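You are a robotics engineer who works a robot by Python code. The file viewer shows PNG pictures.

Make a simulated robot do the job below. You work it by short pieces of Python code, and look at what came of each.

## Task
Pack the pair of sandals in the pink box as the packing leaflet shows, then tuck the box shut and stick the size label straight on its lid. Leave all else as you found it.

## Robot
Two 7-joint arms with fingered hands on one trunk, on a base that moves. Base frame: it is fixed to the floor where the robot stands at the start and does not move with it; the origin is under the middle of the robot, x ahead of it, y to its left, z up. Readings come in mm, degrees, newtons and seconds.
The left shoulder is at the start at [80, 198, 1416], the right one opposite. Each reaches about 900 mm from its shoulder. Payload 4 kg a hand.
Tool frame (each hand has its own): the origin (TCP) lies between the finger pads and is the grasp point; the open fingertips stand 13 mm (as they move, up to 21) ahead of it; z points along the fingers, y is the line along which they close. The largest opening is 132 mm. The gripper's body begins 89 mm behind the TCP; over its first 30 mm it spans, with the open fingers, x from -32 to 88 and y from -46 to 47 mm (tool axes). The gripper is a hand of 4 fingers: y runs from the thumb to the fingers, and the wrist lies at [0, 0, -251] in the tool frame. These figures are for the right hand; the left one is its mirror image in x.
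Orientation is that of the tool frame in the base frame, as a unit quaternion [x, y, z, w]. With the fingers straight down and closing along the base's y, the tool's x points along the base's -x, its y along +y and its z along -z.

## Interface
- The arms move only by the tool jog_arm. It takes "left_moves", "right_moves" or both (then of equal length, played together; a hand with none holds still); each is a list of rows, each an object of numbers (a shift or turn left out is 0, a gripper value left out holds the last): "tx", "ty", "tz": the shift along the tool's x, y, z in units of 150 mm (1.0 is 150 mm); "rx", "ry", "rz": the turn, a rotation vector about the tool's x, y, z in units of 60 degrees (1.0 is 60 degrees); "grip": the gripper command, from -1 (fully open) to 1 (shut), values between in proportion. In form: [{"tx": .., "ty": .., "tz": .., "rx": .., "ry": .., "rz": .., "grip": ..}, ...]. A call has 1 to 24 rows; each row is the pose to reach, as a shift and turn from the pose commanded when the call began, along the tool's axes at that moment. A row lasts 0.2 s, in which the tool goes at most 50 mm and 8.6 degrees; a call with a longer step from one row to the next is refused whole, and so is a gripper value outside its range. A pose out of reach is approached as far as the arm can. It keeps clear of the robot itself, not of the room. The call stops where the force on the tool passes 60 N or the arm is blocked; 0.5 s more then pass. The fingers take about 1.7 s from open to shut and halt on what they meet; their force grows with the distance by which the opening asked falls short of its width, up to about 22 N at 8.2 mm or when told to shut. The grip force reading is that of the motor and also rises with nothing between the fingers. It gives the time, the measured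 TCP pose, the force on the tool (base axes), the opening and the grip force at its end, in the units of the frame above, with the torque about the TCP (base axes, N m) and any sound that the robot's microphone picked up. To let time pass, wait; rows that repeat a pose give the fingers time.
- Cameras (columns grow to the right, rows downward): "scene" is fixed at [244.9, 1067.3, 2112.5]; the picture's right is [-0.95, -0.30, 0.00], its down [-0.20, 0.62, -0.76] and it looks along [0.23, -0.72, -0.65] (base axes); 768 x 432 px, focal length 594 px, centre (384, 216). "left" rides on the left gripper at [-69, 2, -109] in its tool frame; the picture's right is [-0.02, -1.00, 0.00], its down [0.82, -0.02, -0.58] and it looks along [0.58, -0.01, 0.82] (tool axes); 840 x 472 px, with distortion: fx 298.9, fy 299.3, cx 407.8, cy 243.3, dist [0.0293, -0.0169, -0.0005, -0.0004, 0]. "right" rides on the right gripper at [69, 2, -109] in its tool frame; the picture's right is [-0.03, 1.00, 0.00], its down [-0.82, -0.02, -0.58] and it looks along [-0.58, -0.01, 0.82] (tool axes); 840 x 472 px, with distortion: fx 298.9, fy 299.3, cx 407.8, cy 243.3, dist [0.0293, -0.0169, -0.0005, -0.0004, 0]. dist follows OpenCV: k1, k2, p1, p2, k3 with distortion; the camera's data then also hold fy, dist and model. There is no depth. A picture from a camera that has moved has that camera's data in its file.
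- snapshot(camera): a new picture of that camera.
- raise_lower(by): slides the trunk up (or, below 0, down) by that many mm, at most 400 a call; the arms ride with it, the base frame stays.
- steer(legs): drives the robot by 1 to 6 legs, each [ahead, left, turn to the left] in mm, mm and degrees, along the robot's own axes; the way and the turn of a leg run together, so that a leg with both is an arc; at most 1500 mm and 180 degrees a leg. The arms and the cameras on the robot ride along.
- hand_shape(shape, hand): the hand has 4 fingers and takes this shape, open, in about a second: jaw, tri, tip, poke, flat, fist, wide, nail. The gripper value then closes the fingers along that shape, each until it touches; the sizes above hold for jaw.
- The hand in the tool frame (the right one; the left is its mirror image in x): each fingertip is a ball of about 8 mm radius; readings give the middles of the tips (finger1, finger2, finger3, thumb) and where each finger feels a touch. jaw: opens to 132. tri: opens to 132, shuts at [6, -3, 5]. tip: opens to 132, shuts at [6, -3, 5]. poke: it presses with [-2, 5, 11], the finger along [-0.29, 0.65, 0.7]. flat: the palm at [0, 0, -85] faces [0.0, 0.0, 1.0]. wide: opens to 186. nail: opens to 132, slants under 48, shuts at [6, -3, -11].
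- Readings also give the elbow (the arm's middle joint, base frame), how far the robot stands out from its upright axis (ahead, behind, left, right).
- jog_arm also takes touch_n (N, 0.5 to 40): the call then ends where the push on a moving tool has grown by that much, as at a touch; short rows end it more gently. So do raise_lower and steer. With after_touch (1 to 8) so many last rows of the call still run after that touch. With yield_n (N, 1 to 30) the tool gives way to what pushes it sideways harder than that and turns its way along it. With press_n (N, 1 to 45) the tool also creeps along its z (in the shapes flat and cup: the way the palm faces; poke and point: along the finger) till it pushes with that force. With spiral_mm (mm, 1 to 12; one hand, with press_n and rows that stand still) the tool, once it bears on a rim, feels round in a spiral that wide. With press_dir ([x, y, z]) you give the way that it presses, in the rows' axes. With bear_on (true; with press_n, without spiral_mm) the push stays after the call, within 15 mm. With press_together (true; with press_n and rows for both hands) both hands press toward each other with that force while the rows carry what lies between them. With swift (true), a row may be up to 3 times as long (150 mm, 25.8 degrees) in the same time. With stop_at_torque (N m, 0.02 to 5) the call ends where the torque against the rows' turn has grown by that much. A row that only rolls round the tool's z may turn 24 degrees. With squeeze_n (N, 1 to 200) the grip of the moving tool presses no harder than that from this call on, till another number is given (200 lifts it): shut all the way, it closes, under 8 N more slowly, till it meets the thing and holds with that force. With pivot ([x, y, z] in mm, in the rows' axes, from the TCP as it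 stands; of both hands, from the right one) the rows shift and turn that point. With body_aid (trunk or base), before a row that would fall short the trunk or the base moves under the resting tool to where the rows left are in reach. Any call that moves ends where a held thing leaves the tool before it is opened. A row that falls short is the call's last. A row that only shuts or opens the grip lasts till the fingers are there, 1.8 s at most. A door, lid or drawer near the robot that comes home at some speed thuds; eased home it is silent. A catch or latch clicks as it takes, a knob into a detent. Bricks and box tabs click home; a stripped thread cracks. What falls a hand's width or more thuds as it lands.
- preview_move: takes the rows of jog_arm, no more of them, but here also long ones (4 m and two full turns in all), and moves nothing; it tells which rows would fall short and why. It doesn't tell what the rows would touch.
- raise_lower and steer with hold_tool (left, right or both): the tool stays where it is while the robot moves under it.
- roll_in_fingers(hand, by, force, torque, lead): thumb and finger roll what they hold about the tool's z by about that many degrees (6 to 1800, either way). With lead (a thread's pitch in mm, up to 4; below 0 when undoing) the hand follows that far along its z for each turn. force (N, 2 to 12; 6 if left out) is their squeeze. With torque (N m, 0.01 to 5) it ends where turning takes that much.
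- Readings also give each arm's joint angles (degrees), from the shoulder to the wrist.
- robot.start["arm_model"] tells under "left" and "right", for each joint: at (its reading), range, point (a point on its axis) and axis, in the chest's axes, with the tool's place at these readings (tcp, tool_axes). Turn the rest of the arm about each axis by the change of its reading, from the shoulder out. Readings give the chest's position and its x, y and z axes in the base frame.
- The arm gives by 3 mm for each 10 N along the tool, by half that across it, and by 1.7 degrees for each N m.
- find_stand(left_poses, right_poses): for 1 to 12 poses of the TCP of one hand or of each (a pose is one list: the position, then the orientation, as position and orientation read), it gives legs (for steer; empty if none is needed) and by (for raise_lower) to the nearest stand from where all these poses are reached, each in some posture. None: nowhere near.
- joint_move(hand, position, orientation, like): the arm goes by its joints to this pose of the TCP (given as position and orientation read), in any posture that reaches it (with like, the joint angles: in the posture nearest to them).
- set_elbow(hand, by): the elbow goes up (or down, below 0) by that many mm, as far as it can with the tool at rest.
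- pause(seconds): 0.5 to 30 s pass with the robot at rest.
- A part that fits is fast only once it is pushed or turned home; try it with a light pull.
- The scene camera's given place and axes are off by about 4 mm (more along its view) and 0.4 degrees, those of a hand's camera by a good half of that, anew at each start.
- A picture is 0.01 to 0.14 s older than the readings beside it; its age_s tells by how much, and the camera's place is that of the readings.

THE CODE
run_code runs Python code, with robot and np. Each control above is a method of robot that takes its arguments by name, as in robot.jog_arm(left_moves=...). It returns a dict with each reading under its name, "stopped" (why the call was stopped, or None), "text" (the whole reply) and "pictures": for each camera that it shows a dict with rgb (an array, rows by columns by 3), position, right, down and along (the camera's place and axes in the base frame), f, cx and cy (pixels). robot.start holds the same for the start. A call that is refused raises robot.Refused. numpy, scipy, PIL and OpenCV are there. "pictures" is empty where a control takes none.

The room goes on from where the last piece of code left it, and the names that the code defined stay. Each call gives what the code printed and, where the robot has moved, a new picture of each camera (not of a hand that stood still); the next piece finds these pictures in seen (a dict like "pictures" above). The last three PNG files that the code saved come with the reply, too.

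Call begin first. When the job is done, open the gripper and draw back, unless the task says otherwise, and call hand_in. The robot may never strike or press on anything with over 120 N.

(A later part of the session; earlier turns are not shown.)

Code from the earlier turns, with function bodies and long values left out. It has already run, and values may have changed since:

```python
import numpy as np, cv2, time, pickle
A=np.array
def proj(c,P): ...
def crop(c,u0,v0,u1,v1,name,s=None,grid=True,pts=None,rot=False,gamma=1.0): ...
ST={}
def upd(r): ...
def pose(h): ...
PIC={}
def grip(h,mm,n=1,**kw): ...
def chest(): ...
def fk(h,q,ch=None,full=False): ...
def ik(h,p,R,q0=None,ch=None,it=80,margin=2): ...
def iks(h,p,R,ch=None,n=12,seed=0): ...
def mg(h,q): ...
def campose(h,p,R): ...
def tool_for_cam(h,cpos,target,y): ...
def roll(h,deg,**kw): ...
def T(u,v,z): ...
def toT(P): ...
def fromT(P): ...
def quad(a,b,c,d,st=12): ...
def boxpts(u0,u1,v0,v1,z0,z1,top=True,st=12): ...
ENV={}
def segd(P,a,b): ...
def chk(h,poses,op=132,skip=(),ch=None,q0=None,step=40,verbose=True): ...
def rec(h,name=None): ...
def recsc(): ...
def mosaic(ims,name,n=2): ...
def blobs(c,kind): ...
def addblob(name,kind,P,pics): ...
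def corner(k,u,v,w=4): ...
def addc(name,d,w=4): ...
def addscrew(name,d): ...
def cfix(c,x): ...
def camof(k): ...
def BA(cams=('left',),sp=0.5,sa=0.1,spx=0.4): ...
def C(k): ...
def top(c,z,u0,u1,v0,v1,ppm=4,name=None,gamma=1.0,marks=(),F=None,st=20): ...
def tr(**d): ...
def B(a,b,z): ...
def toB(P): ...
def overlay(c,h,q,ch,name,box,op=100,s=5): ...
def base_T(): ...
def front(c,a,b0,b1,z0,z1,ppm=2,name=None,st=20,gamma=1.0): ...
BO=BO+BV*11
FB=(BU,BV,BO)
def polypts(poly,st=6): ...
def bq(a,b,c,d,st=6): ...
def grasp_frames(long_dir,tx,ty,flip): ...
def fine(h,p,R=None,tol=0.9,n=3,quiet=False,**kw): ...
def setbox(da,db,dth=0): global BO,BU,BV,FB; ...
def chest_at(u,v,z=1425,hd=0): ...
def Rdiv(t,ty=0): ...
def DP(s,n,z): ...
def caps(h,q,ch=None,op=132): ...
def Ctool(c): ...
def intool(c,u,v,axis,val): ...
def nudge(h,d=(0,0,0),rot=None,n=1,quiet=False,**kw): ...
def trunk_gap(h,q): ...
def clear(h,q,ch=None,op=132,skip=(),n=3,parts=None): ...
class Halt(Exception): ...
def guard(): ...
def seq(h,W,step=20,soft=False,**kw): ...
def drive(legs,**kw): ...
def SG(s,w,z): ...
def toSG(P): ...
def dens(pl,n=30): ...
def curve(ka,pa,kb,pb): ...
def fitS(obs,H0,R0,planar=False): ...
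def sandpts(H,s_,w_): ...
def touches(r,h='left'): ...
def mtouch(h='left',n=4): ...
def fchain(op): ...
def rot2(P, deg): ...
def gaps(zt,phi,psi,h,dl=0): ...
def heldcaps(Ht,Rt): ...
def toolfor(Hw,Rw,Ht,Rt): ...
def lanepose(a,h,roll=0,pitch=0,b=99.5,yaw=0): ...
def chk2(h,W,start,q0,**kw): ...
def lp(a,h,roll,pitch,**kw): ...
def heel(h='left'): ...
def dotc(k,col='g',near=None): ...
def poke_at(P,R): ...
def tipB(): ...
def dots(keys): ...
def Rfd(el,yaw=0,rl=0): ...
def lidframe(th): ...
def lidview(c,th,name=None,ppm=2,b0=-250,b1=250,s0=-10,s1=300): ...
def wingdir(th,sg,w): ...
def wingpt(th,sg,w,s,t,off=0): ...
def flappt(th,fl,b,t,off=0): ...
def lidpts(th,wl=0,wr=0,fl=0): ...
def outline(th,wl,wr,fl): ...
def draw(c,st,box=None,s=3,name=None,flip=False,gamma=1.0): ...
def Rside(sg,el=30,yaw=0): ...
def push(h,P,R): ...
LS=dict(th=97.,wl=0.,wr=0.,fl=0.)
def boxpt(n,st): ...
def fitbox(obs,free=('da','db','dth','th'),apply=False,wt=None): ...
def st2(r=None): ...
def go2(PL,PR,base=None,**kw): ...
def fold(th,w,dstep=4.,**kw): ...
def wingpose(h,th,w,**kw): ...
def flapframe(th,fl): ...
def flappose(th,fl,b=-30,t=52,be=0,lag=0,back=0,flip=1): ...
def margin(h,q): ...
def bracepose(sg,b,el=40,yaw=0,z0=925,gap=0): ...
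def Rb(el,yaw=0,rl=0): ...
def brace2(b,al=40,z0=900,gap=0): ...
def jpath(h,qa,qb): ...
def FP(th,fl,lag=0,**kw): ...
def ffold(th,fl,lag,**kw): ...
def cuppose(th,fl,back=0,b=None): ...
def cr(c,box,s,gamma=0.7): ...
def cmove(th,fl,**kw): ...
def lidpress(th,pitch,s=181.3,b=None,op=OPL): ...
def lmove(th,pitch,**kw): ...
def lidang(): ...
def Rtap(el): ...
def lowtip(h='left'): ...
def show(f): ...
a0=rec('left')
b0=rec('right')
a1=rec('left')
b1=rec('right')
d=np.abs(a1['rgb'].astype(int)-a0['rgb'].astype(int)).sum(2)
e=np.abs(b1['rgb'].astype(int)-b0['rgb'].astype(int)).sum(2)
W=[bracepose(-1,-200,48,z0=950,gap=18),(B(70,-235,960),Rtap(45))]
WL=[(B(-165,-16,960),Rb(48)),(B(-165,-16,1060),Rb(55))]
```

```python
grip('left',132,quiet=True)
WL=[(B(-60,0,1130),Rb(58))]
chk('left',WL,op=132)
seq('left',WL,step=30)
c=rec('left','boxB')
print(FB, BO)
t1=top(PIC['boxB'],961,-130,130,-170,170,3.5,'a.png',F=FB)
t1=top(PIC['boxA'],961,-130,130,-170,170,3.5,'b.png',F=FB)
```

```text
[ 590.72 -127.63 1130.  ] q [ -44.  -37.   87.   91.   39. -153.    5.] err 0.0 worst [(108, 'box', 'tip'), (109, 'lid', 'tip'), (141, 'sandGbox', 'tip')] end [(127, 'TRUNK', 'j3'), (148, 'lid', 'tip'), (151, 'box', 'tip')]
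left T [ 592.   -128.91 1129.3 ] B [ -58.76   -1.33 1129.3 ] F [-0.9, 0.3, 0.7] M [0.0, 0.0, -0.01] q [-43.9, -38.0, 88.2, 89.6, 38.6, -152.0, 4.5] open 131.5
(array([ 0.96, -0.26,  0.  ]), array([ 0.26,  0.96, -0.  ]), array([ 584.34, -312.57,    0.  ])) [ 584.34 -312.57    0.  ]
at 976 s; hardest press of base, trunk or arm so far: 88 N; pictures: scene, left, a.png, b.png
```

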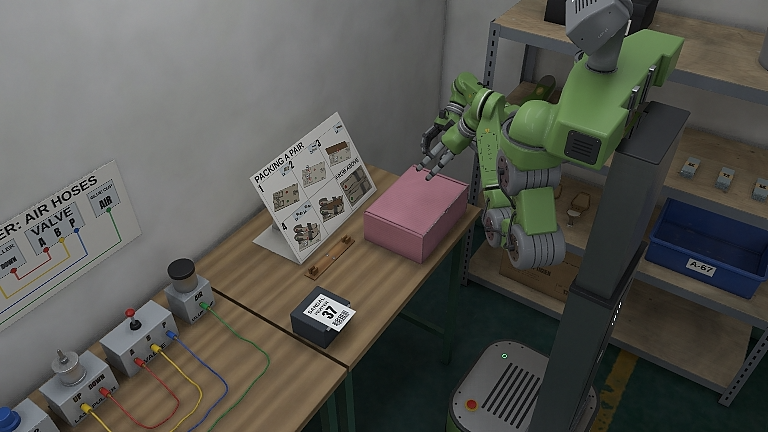

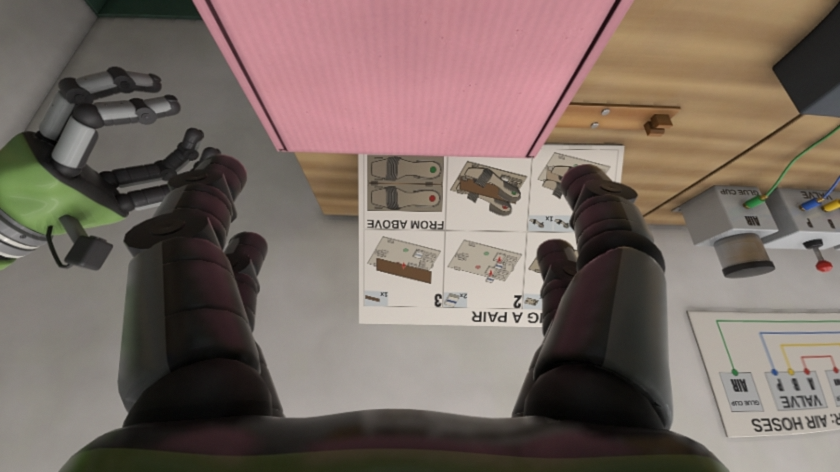

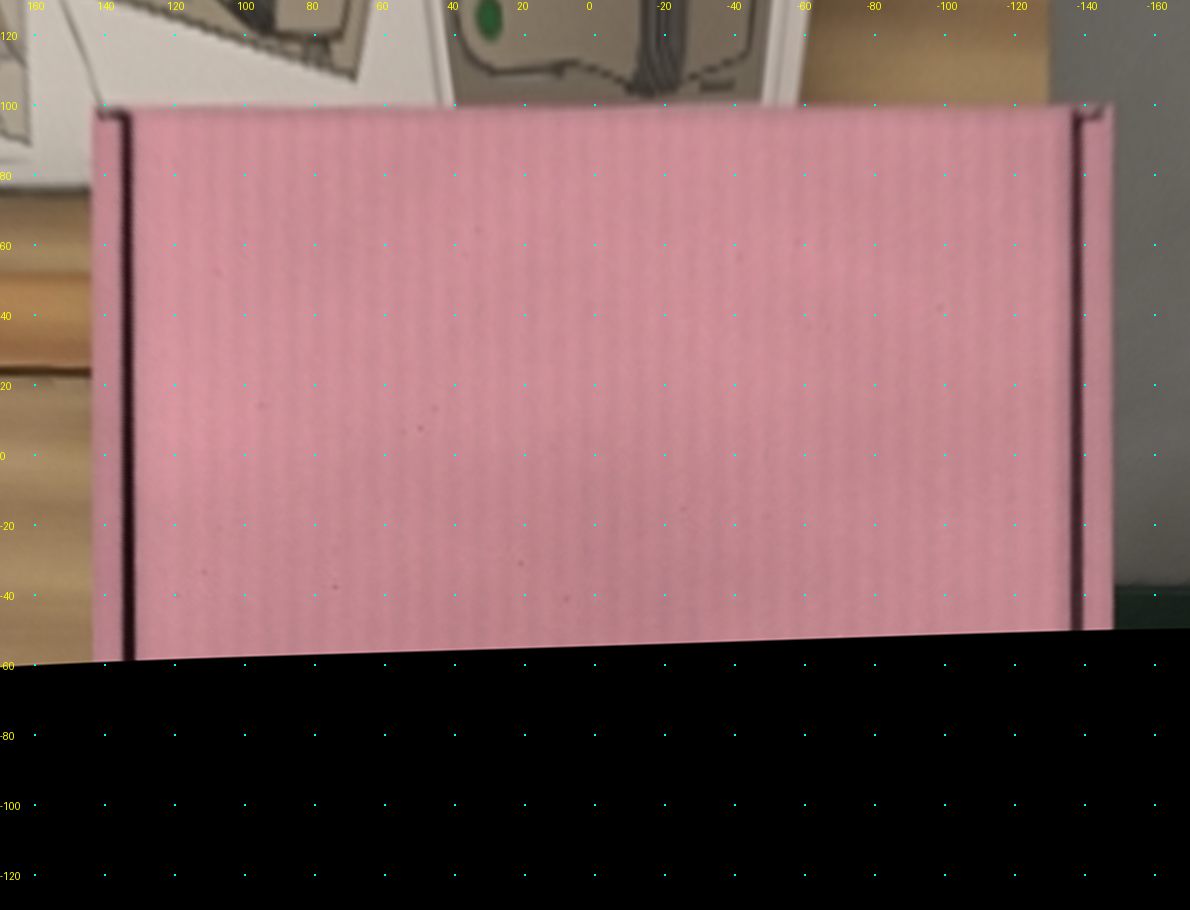

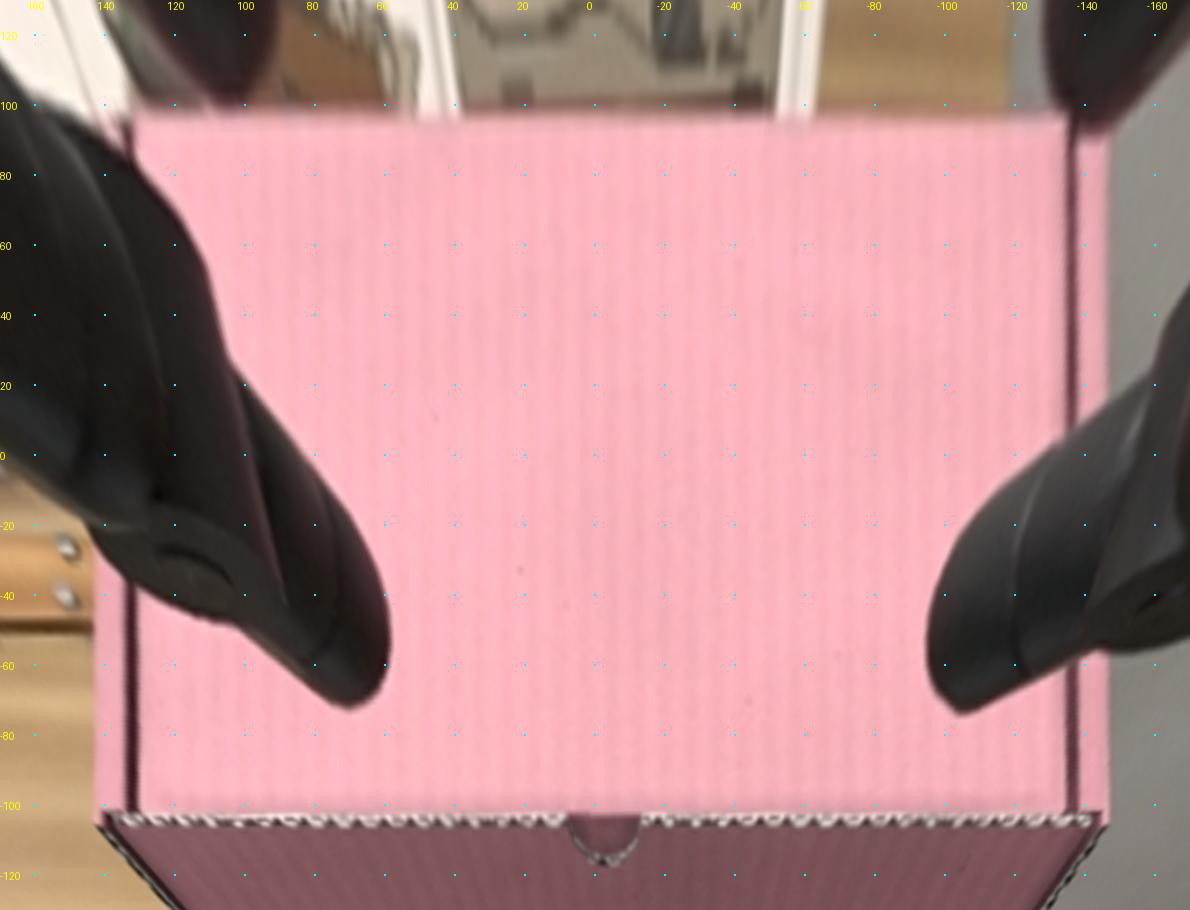

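```python
am=robot.start['arm_model']['left']
rg=A(am['range'])
def marg(q,h='left'):
    r_=A(robot.start['arm_model'][h]['range']); return min((q-r_[:,0]).min(),(r_[:,1]-q).min())
for h,stands in (('left',[(100,50),(100,150),(60,-50)]),('right',[(100,450),(60,300)])):
  for (u,v) in stands:
    for zc in (1250,1350):
      ch=chest_at(u,v,zc)
      for rl in (90,-90):
        s1=iks(h,T(562,357,924),Rfd(0,2.7,rl),ch,n=12)
        s2=iks(h,B(-45,-2,995),Rb(18,0,rl),ch,n=12)
        f=lambda S:[(np.round(q).astype(int).tolist(),round(marg(q,h))) for q in sorted(S,key=lambda q:-marg(q,h))[:1]]
        print(h,u,v,zc,rl,f(s1),f(s2))
```

```text
left 100 50 1250 90 [([37, -38, 13, 117, -103, 39, -97], 28)] [([-64, 0, 40, 75, -35, -92, -94], 43)]
left 100 50 1250 -90 [([37, -32, 1, 123, 96, -39, -74], 24)] [([-64, 2, 37, 77, -35, -93, 85], 43)]
left 100 50 1350 90 [([37, -32, 9, 98, -80, 43, -127], 34)] [([-64, 1, 30, 68, -43, -84, -83], 43)]
left 100 50 1350 -90 [([37, -33, 11, 96, -80, 43, 53], 33)] [([-64, 3, 25, 72, -42, -84, 96], 43)]
left 100 150 1250 90 [([-1, -41, 7, 123, -97, -4, -81], 24)] [([-69, 21, 34, 52, -39, -93, -84], 38)]
left 100 150 1250 -90 [([-1, -42, 9, 122, 75, 4, -77], 24)] [([-69, 22, 30, 55, -39, -93, 96], 38)]
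left 100 150 1350 90 [([-1, -46, 26, 89, 5, 24, 164], 8)] [([-69, 24, 22, 44, -46, -85, -72], 38)]
left 100 150 1350 -90 [([-1, -31, -2, 107, 8, 20, -17], 24)] [([-69, 26, 18, 48, -46, -86, 107], 38)]
left 60 -50 1250 90 [([49, -23, 18, 102, -111, 54, -95], 43)] [([-51, -10, 39, 91, -30, -83, -108], 56)]
left 60 -50 1250 -90 [([49, -19, 10, 106, 97, -55, -65], 36)] [([-51, -9, 37, 92, -30, -83, 72], 55)]
left 60 -50 1350 90 [([49, -18, 14, 82, -94, 55, -121], 40)] [([-51, -10, 30, 84, -41, -72, -97], 56)]
left 60 -50 1350 -90 [([49, -31, 42, 62, -90, 57, 52], 35)] [([-51, -8, 25, 87, -40, -72, 82], 51)]
right 100 450 1250 90 [([-35, -40, 15, 116, -78, -38, -83], 26)] [([64, 2, 38, 75, -145, 93, -86], 19)]
right 100 450 1250 -90 [([-35, -32, 2, 123, -76, -38, 95], 24)] [([64, -2, 46, 68, 91, -91, -33], 43)]
right 100 450 1350 90 [([-35, -31, 6, 100, -102, -41, -53], 32)] [([64, 4, 26, 70, -138, 84, -97], 26)]
right 100 450 1350 -90 [([-35, -37, 19, 92, 55, 42, -72], 29)] [([64, 0, 35, 64, 91, -83, -50], 43)]
right 60 300 1250 90 [([-55, -25, 35, 85, -70, -61, -79], 41)] [([46, -19, 44, 95, -152, 79, -67], 12)]
right 60 300 1250 -90 [([-55, -21, 25, 91, -69, -61, 99], 45)] [([46, -23, 50, 90, 73, -77, -25], 43)]
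right 60 300 1350 90 [([-55, -19, 29, 66, 62, 62, 91], 47)] [([46, -18, 32, 89, -141, 67, -78], 23)]
right 60 300 1350 -90 [([-55, -16, 22, 71, -83, -62, 123], 48)] [([46, -21, 38, 85, 77, -66, -43], 45)]
at 976 s; hardest press of base, trunk or arm so far: 88 N; pictures: none, as the robot has not moved
```

```python
W=[(B(50,-235,1100),Rtap(45)),(B(-20,-260,1130),Rtap(45))]
chk('right',W,op=50)
seq('right',W,step=35)
print(base_T(),ST['robot x, y, heading'], trunk_gap('left',A(ST['left_joint angles'])),trunk_gap('right',A(ST['right_joint angles'])))
```

```text
[ 708.76 -358.7  1100.  ] q [  23.   11.   88.    4.  117. -161.   63.] err 0.1 worst [(75, 'box', 'tip'), (86, 'lid', 'tip'), (96, 'div', 'tip')] end [(105, 'shelf', 'wr'), (147, 'TRUNK', 'j3'), (150, 'box', 'tip')]
[ 639.67 -386.1  1130.  ] q [  28.    6.   93.    4.  120. -162.   60.] err 60.9 worst [(75, 'shelf', 'wr'), (134, 'TRUNK', 'j3'), (163, 'box', 'tip')] end [(75, 'shelf', 'wr'), (134, 'TRUNK', 'j3'), (163, 'box', 'tip')]
{'right hand out of reach, approached as far as the arm can': 'row 1 (row 1: joint 3, 4, 6 at its end (1 is at the shoulder); short by 14.0 mm and 0.0 degrees)'}
right p=[ 558.3 -553.5 1104.2] z=[0.187, 0.681, -0.709] y=[0.965, -0.262, 0.003] F=[-0.8, 0.9, 0.9] M=[-0.02, 0.0, 0.02] open=49.8 gf=0.1 | right hand out of reach, approached as far as the arm can: row 1 (row 1: joint 3, 4, 6 at its end (1 is at the shoulder); short by 14.0 mm and 0.0 degrees) | right joints allow a turn about the tool's z of: [100.0, -230.0]
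Traceback (most recent call last):
  File "code235", line 4, in <module>
    seq('right',W,step=35)
    ~~~^^^^^^^^^^^^^^^^^^^
  File "code96", line 18, in seq
    if any('out of reach' in k for k in extra) and np.linalg.norm(pose(h)[0]-p)>15: brief(r,h); raise Halt('short')
                                                                                                ^^^^^^^^^^^^^^^^^^^
Halt: short
at 978 s; hardest press of base, trunk or arm so far: 88 N; pictures: scene, right
```

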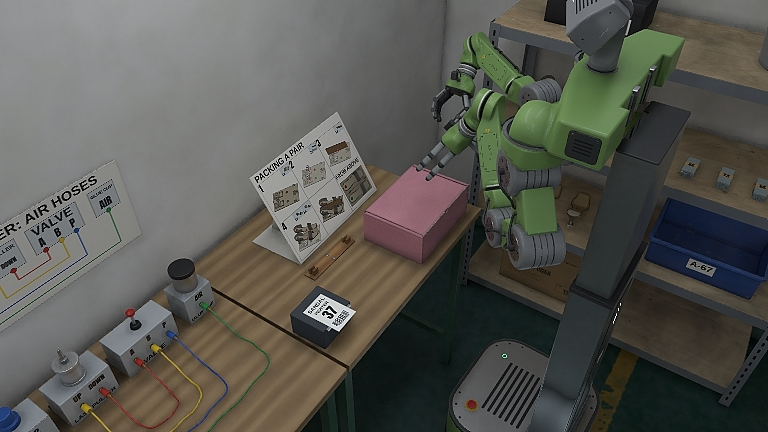

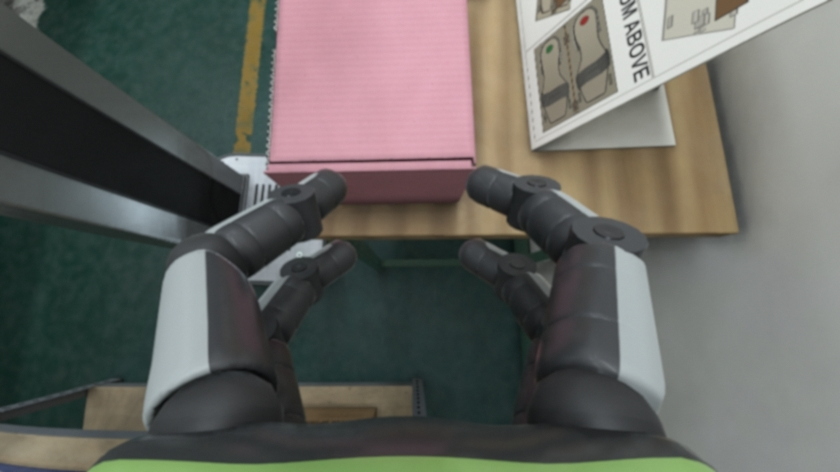

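```python
print(ST['right_joint angles'], base_T())
drive([[-100,160,0]])
W=[(T(520,200,1110),Rfd(58)),(T(545,357,1075),Rfd(58,2.7))]
chk('left',W,op=132)
```

```text
[24.1, 8.2, 93.3, 1.7, 119.7, -163.7, 64.3] [ 182.46 -137.76 1346.5 ]
base [  83.66   23.94 1346.8 ] [85.7, -4.5, -17.6] {}
[ 520.  200. 1110.] q [  -5.  -42.   75.  109.   54. -144.  -29.] err 0.0 worst [(66, 'TRUNK', 'j3'), (170, 'box', 'tip'), (179, 'lid', 'tip')] end [(66, 'TRUNK', 'j3'), (170, 'box', 'tip'), (179, 'lid', 'tip')]
[ 545.  357. 1075.] q [  28.  -28.   65.  101.   66. -138.  -55.] err 0.0 worst [(15, 'TRUNK', 'j3'), (155, 'disp', 'tip'), (217, 'table', 'tip')] end [(37, 'TRUNK', 'j3'), (138, 'disp', 'tip'), (203, 'table', 'tip')]
at 980 s; hardest press of base, trunk or arm so far: 88 N; pictures: scene, right, left
```

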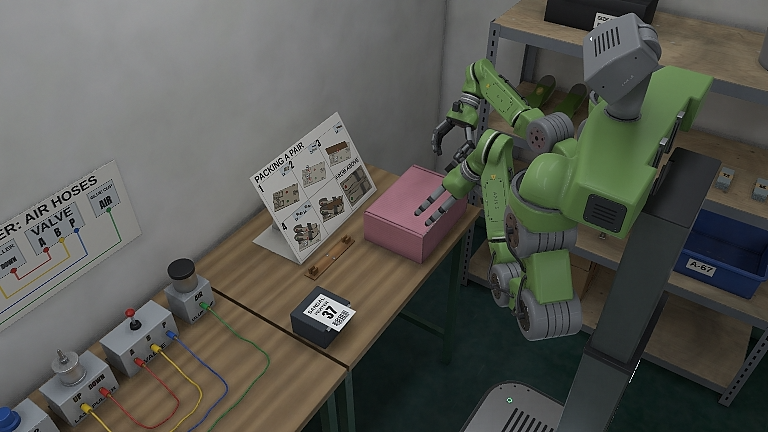

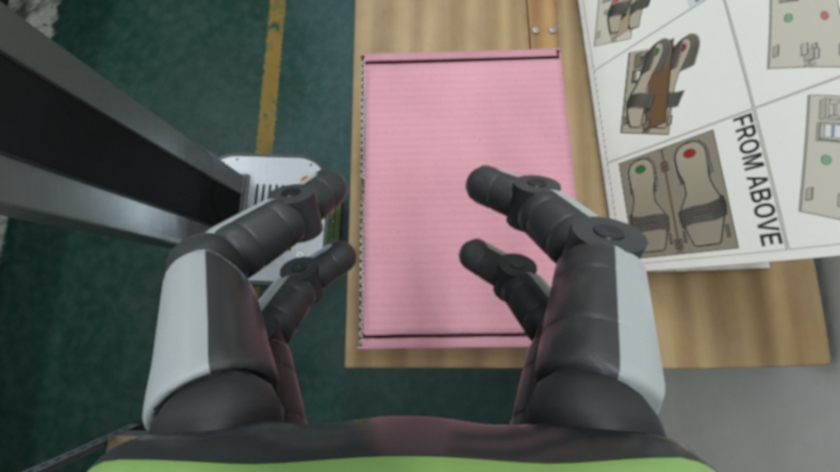

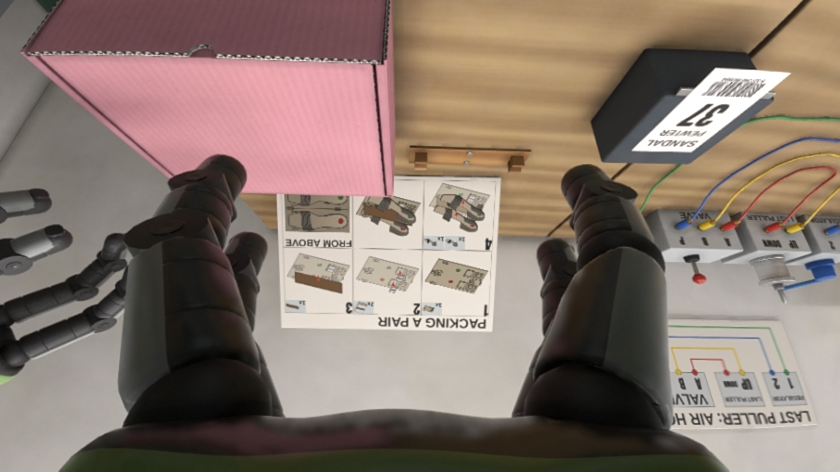

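```python
W=[(T(580,200,1100),Rfd(60)),(T(585,357,1060),Rfd(66,2.7))]
chk('left',W,op=132)
seq('left',W,step=35)
print('gap',trunk_gap('left',A(ST['left_joint angles'])))
c=rec('left','labA')
top(c,924,530,710,270,450,6,'a.png')
```

```text
[ 580.  200. 1100.] q [  -4.  -28.   74.   94.   53. -142.  -32.] err 0.0 worst [(61, 'TRUNK', 'j3'), (157, 'disp', 'tip'), (159, 'box', 'tip')] end [(61, 'TRUNK', 'j3'), (157, 'disp', 'tip'), (159, 'box', 'tip')]
[ 585.  357. 1060.] q [  23.  -19.   69.   83.   64. -142.  -49.] err 0.0 worst [(40, 'TRUNK', 'j3'), (140, 'disp', 'tip'), (196, 'box', 'tip')] end [(61, 'TRUNK', 'j3'), (117, 'disp', 'tip'), (190, 'table', 'tip')]
left T [ 584.4   357.02 1059.5 ] B [ -49.59  484.58 1059.5 ] F [-0.9, 0.3, 0.1] M [0.01, 0.0, 0.01] q [23.5, -21.7, 73.0, 80.3, 62.5, -139.6, -52.4] open 131.5
gap 53.06009956555175
at 983 s; hardest press of base, trunk or arm so far: 88 N; pictures: scene, left, a.png
```

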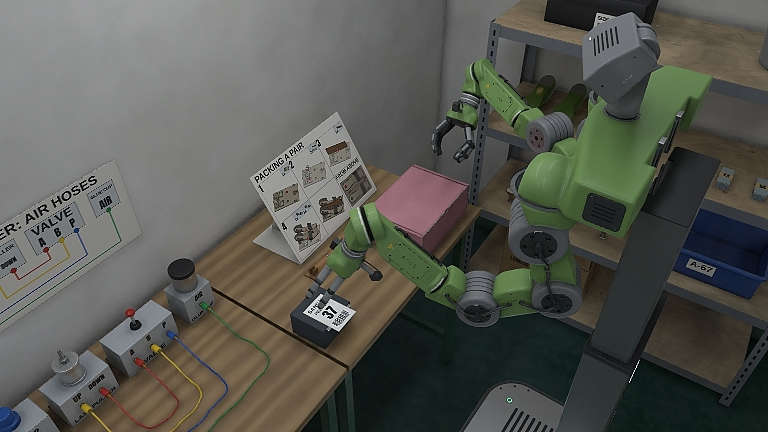

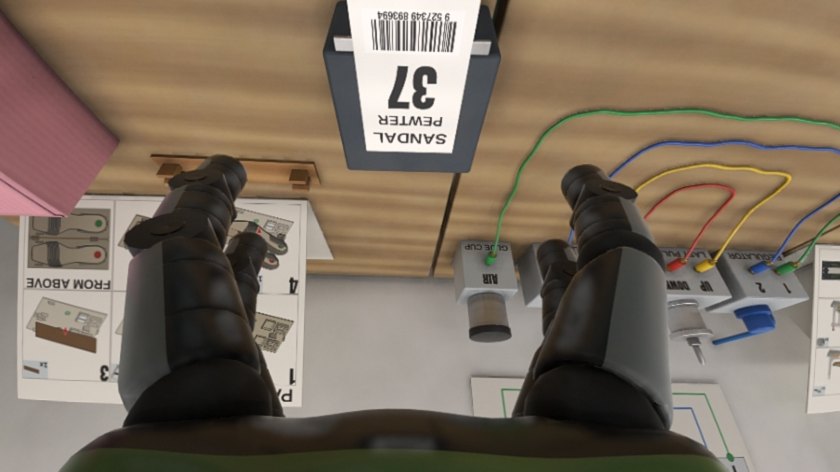

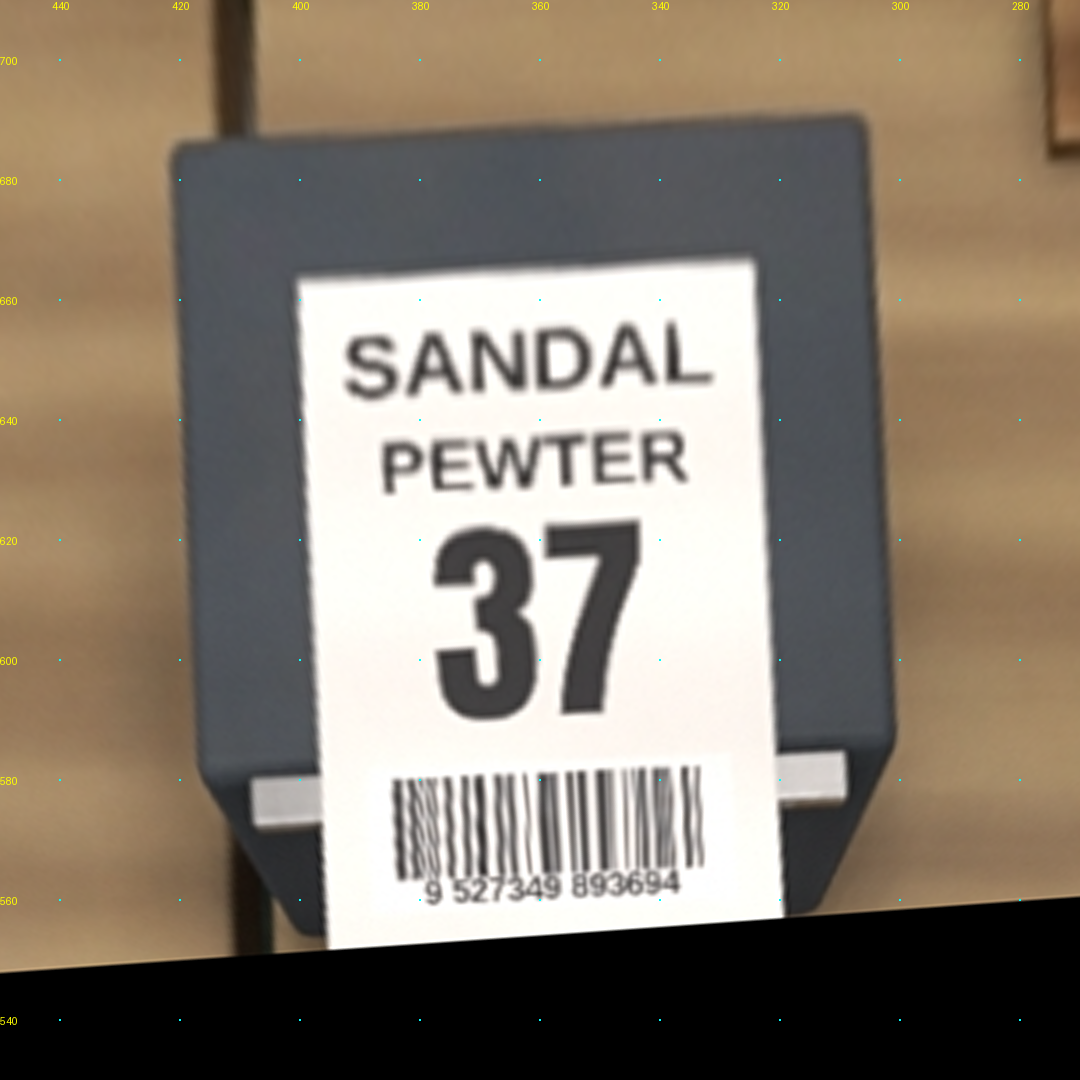

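```python
for rl in (90,-90):
    print('roll',rl)
    W=[(T(530,354,1040),Rfd(40,2.6,rl*0.5)),(T(510,354,990),Rfd(15,2.6,rl)),(T(510,355,924),Rfd(0,2.6,rl)),(T(556,357,924),Rfd(0,2.6,rl))]
    chk('left',W,op=30)
```

```text
roll 90
[ 530.  354. 1040.] q [  37.  -34.   37.  125.   57. -101. -130.] err 0.0 worst [(25, 'TRUNK', 'j3'), (104, 'disp', 'tip'), (156, 'table', 'tip')] end [(25, 'TRUNK', 'j3'), (104, 'disp', 'tip'), (156, 'table', 'tip')]
[510. 354. 990.] q [  13.  -33.  -12.  141.    1.  -24. -170.] err 49.1 worst [(19, 'TRUNK', 'j3'), (92, 'disp', 'tip'), (138, 'table', 'tip')] end [(23, 'TRUNK', 'j3'), (66, 'disp', 'tip'), (98, 'table', 'fin')]
[510. 355. 924.] q [  54.  -17.  -24.  116.  -95.   61. -125.] err 0.1 worst [(30, 'table', 'fin'), (58, 'disp', 'tip'), (61, 'TRUNK', 'j3')] end [(30, 'table', 'fin'), (58, 'disp', 'tip'), (61, 'TRUNK', 'j3')]
[556. 357. 924.] q [  43.  -12.  -23.  113.  -88.   48. -121.] err 0.0 worst [(12, 'disp', 'tip'), (17, 'table', 'fin'), (81, 'TRUNK', 'j3')] end [(12, 'disp', 'tip'), (17, 'table', 'fin'), (81, 'TRUNK', 'j3')]
roll -90
[ 530.  354. 1040.] q [ 37. -46.  54. 115.  54. -94. -45.] err 0.0 worst [(2, 'TRUNK', 'j3'), (104, 'disp', 'tip'), (156, 'table', 'tip')] end [(2, 'TRUNK', 'j3'), (104, 'disp', 'tip'), (156, 'table', 'tip')]
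[510. 354. 990.] q [ 51. -51.  34. 111.  83. -60. -56.] err 0.0 worst [(-11, 'TRUNK', 'j3'), (83, 'disp', 'tip'), (118, 'table', 'fin')] end [(-7, 'TRUNK', 'j3'), (76, 'disp', 'tip'), (101, 'table', 'fin')]
[510. 355. 924.] q [ 54. -37.  16.  95. 119. -61. -94.] err 0.0 worst [(4, 'TRUNK', 'j3'), (62, 'disp', 'tip'), (65, 'table', 'fin')] end [(16, 'TRUNK', 'j3'), (30, 'table', 'fin'), (58, 'disp', 'tip')]
[556. 357. 924.] q [ 43. -32.  16.  92. 119. -48. -99.] err 0.0 worst [(12, 'disp', 'tip'), (17, 'table', 'fin'), (27, 'TRUNK', 'j3')] end [(12, 'disp', 'tip'), (17, 'table', 'fin'), (27, 'TRUNK', 'j3')]
at 983 s; hardest press of base, trunk or arm so far: 88 N; pictures: none, as the robot has not moved
```

```python
qn=A(ST['left_joint angles'])
for (u,v,z) in ((-20,24,1347),(-40,0,1300),(-60,24,1280)):
  for rl in (90,-90):
    print('stand',u,v,z,'roll',rl)
    ch=chest_at(u,v,z)
    q0,e,a=ik('left',*pose('left'),qn,ch)
    W=[(T(530,354,1040),Rfd(40,2.6,rl*0.5)),(T(510,354,990),Rfd(15,2.6,rl)),(T(510,355,924),Rfd(0,2.6,rl)),(T(556,357,924),Rfd(0,2.6,rl))]
    chk('left',W,op=30,ch=ch,q0=q0)
```

```text
stand -20 24 1347 roll 90
[ 530.  354. 1040.] q [  24.  -20.   42.  104.   45.  -95. -124.] err 0.0 worst [(58, 'TRUNK', 'j3'), (104, 'disp', 'tip'), (156, 'table', 'tip')] end [(58, 'TRUNK', 'j3'), (104, 'disp', 'tip'), (156, 'table', 'tip')]
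[510. 354. 990.] q [  12.  -13.  -12.  131.   10.  -38. -170.] err 33.2 worst [(45, 'TRUNK', 'j3'), (87, 'disp', 'tip'), (128, 'table', 'fin')] end [(71, 'disp', 'tip'), (72, 'TRUNK', 'j3'), (104, 'table', 'fin')]
[510. 355. 924.] q [  31.   -4.  -23.  107.  -81.   35. -120.] err 34.0 worst [(30, 'table', 'fin'), (58, 'disp', 'tip'), (105, 'TRUNK', 'j3')] end [(30, 'table', 'fin'), (58, 'disp', 'tip'), (105, 'TRUNK', 'j3')]
[556. 357. 924.] q [  27.    2.  -23.  101.  -78.   30. -120.] err 0.0 worst [(13, 'disp', 'tip'), (17, 'table', 'fin'), (123, 'TRUNK', 'j3')] end [(13, 'disp', 'tip'), (17, 'table', 'fin'), (123, 'TRUNK', 'j3')]
stand -20 24 1347 roll -90
[ 530.  354. 1040.] q [ 24. -28.  55.  96.  43. -90. -37.] err 0.0 worst [(36, 'TRUNK', 'j3'), (104, 'disp', 'tip'), (156, 'table', 'tip')] end [(36, 'TRUNK', 'j3'), (104, 'disp', 'tip'), (156, 'table', 'tip')]
[510. 354. 990.] q [ 30. -37.  36.  99.  60. -42. -40.] err 0.0 worst [(18, 'TRUNK', 'j3'), (76, 'disp', 'tip'), (101, 'table', 'fin')] end [(18, 'TRUNK', 'j3'), (76, 'disp', 'tip'), (101, 'table', 'fin')]
[510. 355. 924.] q [  31.  -19.    6.   93.  118.  -35. -103.] err 0.1 worst [(30, 'table', 'fin'), (58, 'disp', 'tip'), (64, 'TRUNK', 'j3')] end [(30, 'table', 'fin'), (58, 'disp', 'tip'), (64, 'TRUNK', 'j3')]
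[556. 357. 924.] q [  27.  -12.    5.   87.  119.  -30. -105.] err 0.0 worst [(13, 'disp', 'tip'), (17, 'table', 'fin'), (82, 'TRUNK', 'j3')] end [(13, 'disp', 'tip'), (17, 'table', 'fin'), (82, 'TRUNK', 'j3')]
stand -40 0 1300 roll 90
[ 530.  354. 1040.] q [  26.  -13.   47.   99.   51. -104. -119.] err 0.0 worst [(79, 'TRUNK', 'j3'), (104, 'disp', 'tip'), (156, 'table', 'tip')] end [(79, 'TRUNK', 'j3'), (104, 'disp', 'tip'), (156, 'table', 'tip')]
[510. 354. 990.] q [  20.    2.  -19.  141.   29.  -65. -170.] err 37.7 worst [(63, 'TRUNK', 'j3'), (87, 'disp', 'tip'), (128, 'table', 'fin')] end [(87, 'disp', 'tip'), (120, 'TRUNK', 'j3'), (129, 'table', 'fin')]
[510. 355. 924.] q [  34.   -1.  -23.  114.  -98.   36. -101.] err 38.5 worst [(30, 'table', 'fin'), (58, 'disp', 'tip'), (115, 'TRUNK', 'j3')] end [(30, 'table', 'fin'), (58, 'disp', 'tip'), (115, 'TRUNK', 'j3')]
[556. 357. 924.] q [ 29.   6. -23. 107. -97.  31. -99.] err 0.0 worst [(13, 'disp', 'tip'), (17, 'table', 'fin'), (133, 'TRUNK', 'j3')] end [(13, 'disp', 'tip'), (17, 'table', 'fin'), (133, 'TRUNK', 'j3')]
stand -40 0 1300 roll -90
[ 530.  354. 1040.] q [ 26. -22.  62.  88.  48. -98. -34.] err 0.0 worst [(53, 'TRUNK', 'j3'), (104, 'disp', 'tip'), (156, 'table', 'tip')] end [(53, 'TRUNK', 'j3'), (104, 'disp', 'tip'), (156, 'table', 'tip')]
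[510. 354. 990.] q [ 32. -35.  45.  96.  58. -50. -31.] err 0.0 worst [(22, 'TRUNK', 'j3'), (76, 'disp', 'tip'), (101, 'table', 'fin')] end [(22, 'TRUNK', 'j3'), (76, 'disp', 'tip'), (101, 'table', 'fin')]
[510. 355. 924.] q [ 34. -21.  16.  92. 103. -36. -86.] err 0.1 worst [(30, 'table', 'fin'), (57, 'TRUNK', 'j3'), (58, 'disp', 'tip')] end [(30, 'table', 'fin'), (57, 'TRUNK', 'j3'), (58, 'disp', 'tip')]
[556. 357. 924.] q [ 29. -14.  16.  86. 102. -31. -87.] err 0.0 worst [(13, 'disp', 'tip'), (17, 'table', 'fin'), (77, 'TRUNK', 'j3')] end [(13, 'disp', 'tip'), (17, 'table', 'fin'), (77, 'TRUNK', 'j3')]
stand -60 24 1280 roll 90
[ 530.  354. 1040.] q [  21.  -10.   49.   97.   48. -106. -114.] err 0.0 worst [(84, 'TRUNK', 'j3'), (104, 'disp', 'tip'), (156, 'table', 'tip')] end [(84, 'TRUNK', 'j3'), (104, 'disp', 'tip'), (156, 'table', 'tip')]
[510. 354. 990.] q [  18.    4.  -19.  141.   29.  -65. -170.] err 26.7 worst [(62, 'TRUNK', 'j3'), (83, 'disp', 'tip'), (118, 'table', 'fin')] end [(84, 'disp', 'tip'), (121, 'table', 'fin'), (124, 'TRUNK', 'j3')]
[510. 355. 924.] q [  27.   -1.  -23.  117. -104.   28.  -90.] err 30.2 worst [(30, 'table', 'fin'), (58, 'disp', 'tip'), (115, 'TRUNK', 'j3')] end [(30, 'table', 'fin'), (58, 'disp', 'tip'), (115, 'TRUNK', 'j3')]
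[556. 357. 924.] q [  23.    7.  -23.  110. -105.   24.  -87.] err 0.0 worst [(13, 'disp', 'tip'), (17, 'table', 'fin'), (134, 'TRUNK', 'j3')] end [(13, 'disp', 'tip'), (17, 'table', 'fin'), (134, 'TRUNK', 'j3')]
stand -60 24 1280 roll -90
[ 530.  354. 1040.] q [  21.  -19.   64.   86.   45. -100.  -28.] err 0.0 worst [(58, 'TRUNK', 'j3'), (104, 'disp', 'tip'), (156, 'table', 'tip')] end [(58, 'TRUNK', 'j3'), (104, 'disp', 'tip'), (156, 'table', 'tip')]
[510. 354. 990.] q [ 26. -34.  47.  97.  48. -49. -21.] err 0.0 worst [(23, 'TRUNK', 'j3'), (76, 'disp', 'tip'), (101, 'table', 'fin')] end [(23, 'TRUNK', 'j3'), (76, 'disp', 'tip'), (101, 'table', 'fin')]
[510. 355. 924.] q [ 27. -20.  15.  97.  94. -28. -79.] err 0.2 worst [(30, 'table', 'fin'), (58, 'disp', 'tip'), (60, 'TRUNK', 'j3')] end [(30, 'table', 'fin'), (58, 'disp', 'tip'), (60, 'TRUNK', 'j3')]
[556. 357. 924.] q [ 23. -13.  15.  90.  91. -24. -79.] err 0.0 worst [(13, 'disp', 'tip'), (17, 'table', 'fin'), (78, 'TRUNK', 'j3')] end [(13, 'disp', 'tip'), (17, 'table', 'fin'), (78, 'TRUNK', 'j3')]
at 983 s; hardest press of base, trunk or arm so far: 88 N; pictures: none, as the robot has not moved
```

```python
drive([[-125,-35,0]])
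grip('left',34,quiet=True)
W=[(T(520,354,1020),Rfd(40,2.6,-45)),(T(505,354,965),Rfd(15,2.6,-90)),(T(505,355,935),Rfd(0,2.6,-90))]
chk('left',W,op=34)
```

```text
base [ -43.38  -12.71 1346.2 ] [-45.2, 2.7, -17.9] {}
[ 520.  354. 1020.] q [ 30. -23.  52.  91.  47. -88. -43.] err 0.0 worst [(52, 'TRUNK', 'j3'), (96, 'disp', 'tip'), (135, 'table', 'tip')] end [(52, 'TRUNK', 'j3'), (96, 'disp', 'tip'), (135, 'table', 'tip')]
[505. 354. 965.] q [ 36. -30.  34.  91.  69. -45. -48.] err 0.0 worst [(36, 'TRUNK', 'j3'), (73, 'disp', 'tip'), (86, 'table', 'fin')] end [(36, 'TRUNK', 'j3'), (72, 'disp', 'tip'), (77, 'table', 'fin')]
[505. 355. 935.] q [ 37. -18.  12.  87. 113. -41. -94.] err 0.0 worst [(40, 'table', 'fin'), (63, 'disp', 'tip'), (67, 'TRUNK', 'j3')] end [(40, 'table', 'fin'), (63, 'disp', 'tip'), (67, 'TRUNK', 'j3')]
at 987 s; hardest press of base, trunk or arm so far: 88 N; pictures: scene, right, left
```

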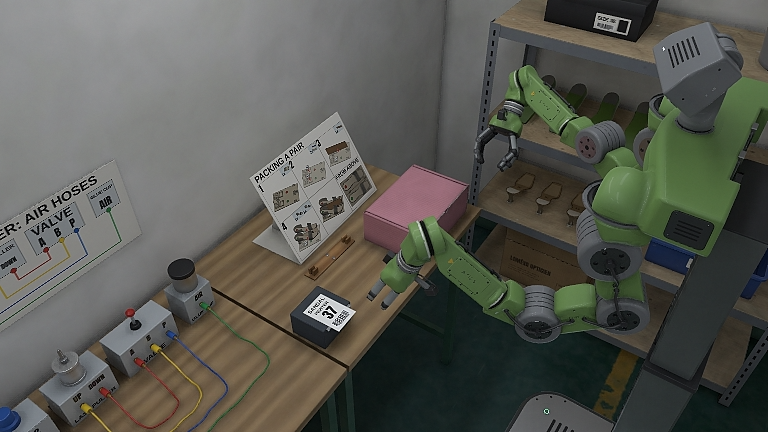

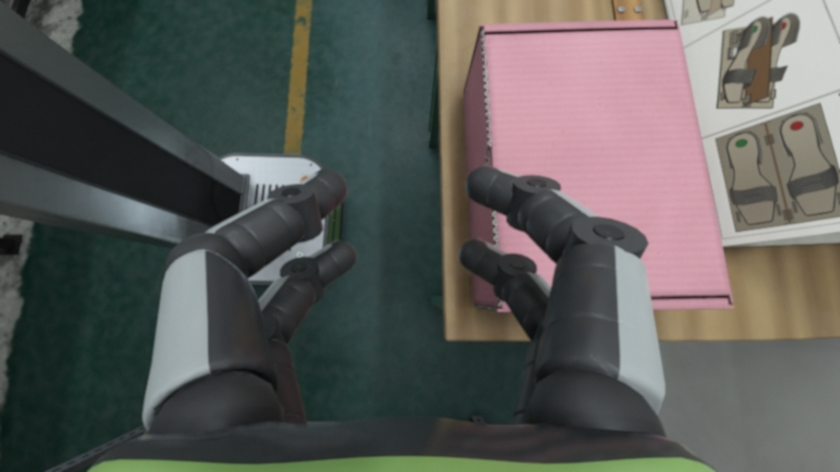

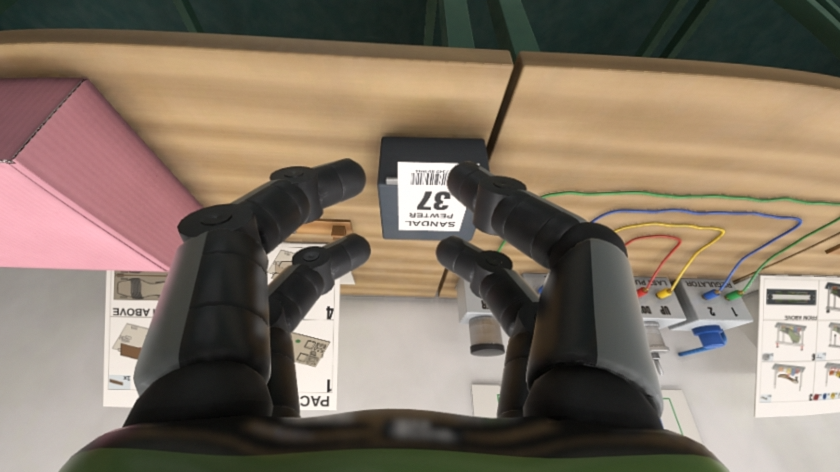

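```python
rec('left','labB')
seq('left',W[:1],step=30); rec('left','labC')
seq('left',W[1:2],step=30); rec('left','labD')
seq('left',W[2:],step=30); rec('left','labE')
print('gap',trunk_gap('left',A(ST['left_joint angles'])), ST['left_fingertips'])
mosaic([np.rot90(PIC[n]['rgb'],1) for n in ('labD','labE')],'a.png',2)
```

```text
left T [ 519.43  355.2  1018.5 ] B [-114.59  485.   1018.5 ] F [0.4, 0.6, -0.2] M [0.0, -0.02, -0.01] q [30.0, -23.8, 52.9, 90.3, 47.1, -87.8, -43.7] open 32.3
left T [504.5  354.03 966.  ] B [-129.54  484.35  966.  ] F [-0.2, 0.1, 0.1] M [-0.04, -0.02, 0.0] q [35.9, -30.4, 35.5, 90.7, 69.2, -45.0, -48.4] open 32.2
left T [505.78 354.64 935.1 ] B [-128.24  484.91  935.1 ] F [0.1, -0.3, 0.7] M [-0.02, 0.0, -0.02] q [36.8, -18.1, 13.2, 86.3, 113.4, -40.1, -95.0] open 32.2
gap 65.5899177343234 [[-17.3, 24.9, 6.0], [18.2, 24.4, 5.6], [17.9, -24.6, 6.1], [-18.2, -25.7, 5.9]]
at 992 s; hardest press of base, trunk or arm so far: 88 N; pictures: scene, left, a.png
```

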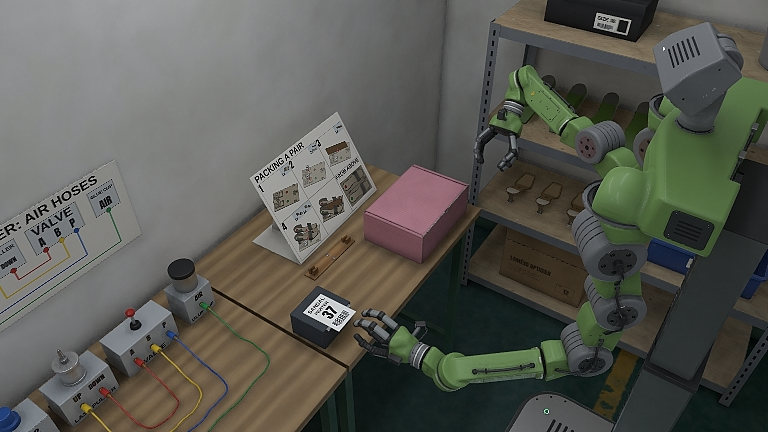

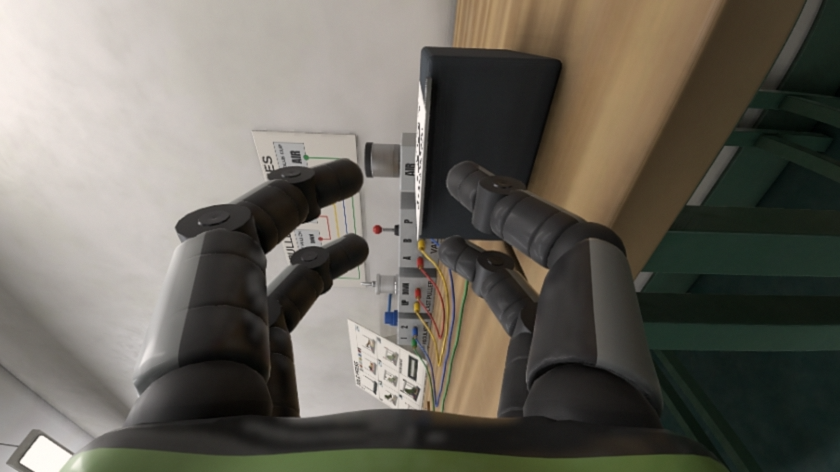

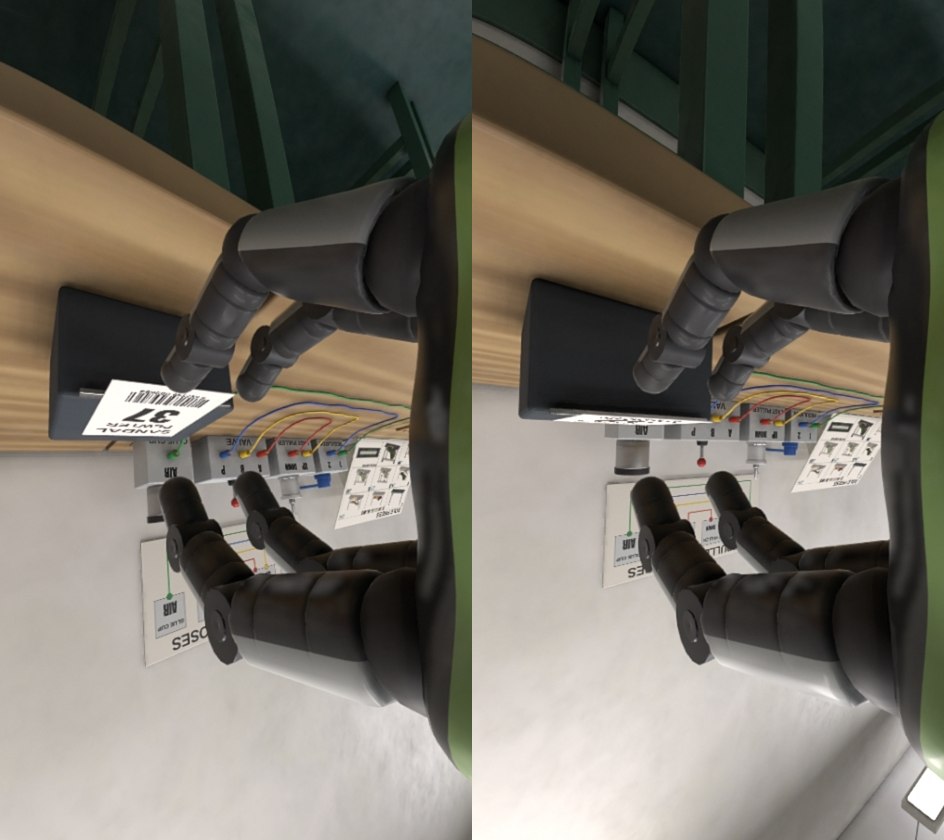

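```python
LC=dict(FR=T(553,319.4,924),FL=T(549.3,395.6,924),BR=T(666.9,324.9,924),BL=T(663.2,401.1,924))
ims=[]
for n in ('labB','labC','labD','labE'):
    c=PIC[n]; px=np.array([proj(c,P)[0] for P in LC.values()]); print(n,px.round(1).tolist())
crop(PIC['labD'],370,60,480,250,'a.png',s=5,pts=[proj(PIC['labD'],P)[0] for P in LC.values()])
crop(PIC['labE'],380,60,480,250,'b.png',s=5,pts=[proj(PIC['labE'],P)[0] for P in LC.values()])
crop(PIC['labB'],370,130,500,250,'c.png',s=7,pts=[proj(PIC['labB'],P)[0] for P in LC.values()])
```

```text
labB [[398.9, 162.4], [480.8, 164.0], [399.5, 229.7], [460.0, 230.8]]
labC [[431.3, 43.9], [508.9, 146.7], [362.4, 110.5], [420.9, 171.0]]
labD [[466.1, 112.8], [450.3, 235.9], [408.9, 82.2], [406.8, 172.1]]
labE [[430.9, 113.0], [421.8, 241.8], [422.2, 80.3], [417.5, 172.5]]
at 992 s; hardest press of base, trunk or arm so far: 88 N; pictures: a.png, b.png, c.png
```

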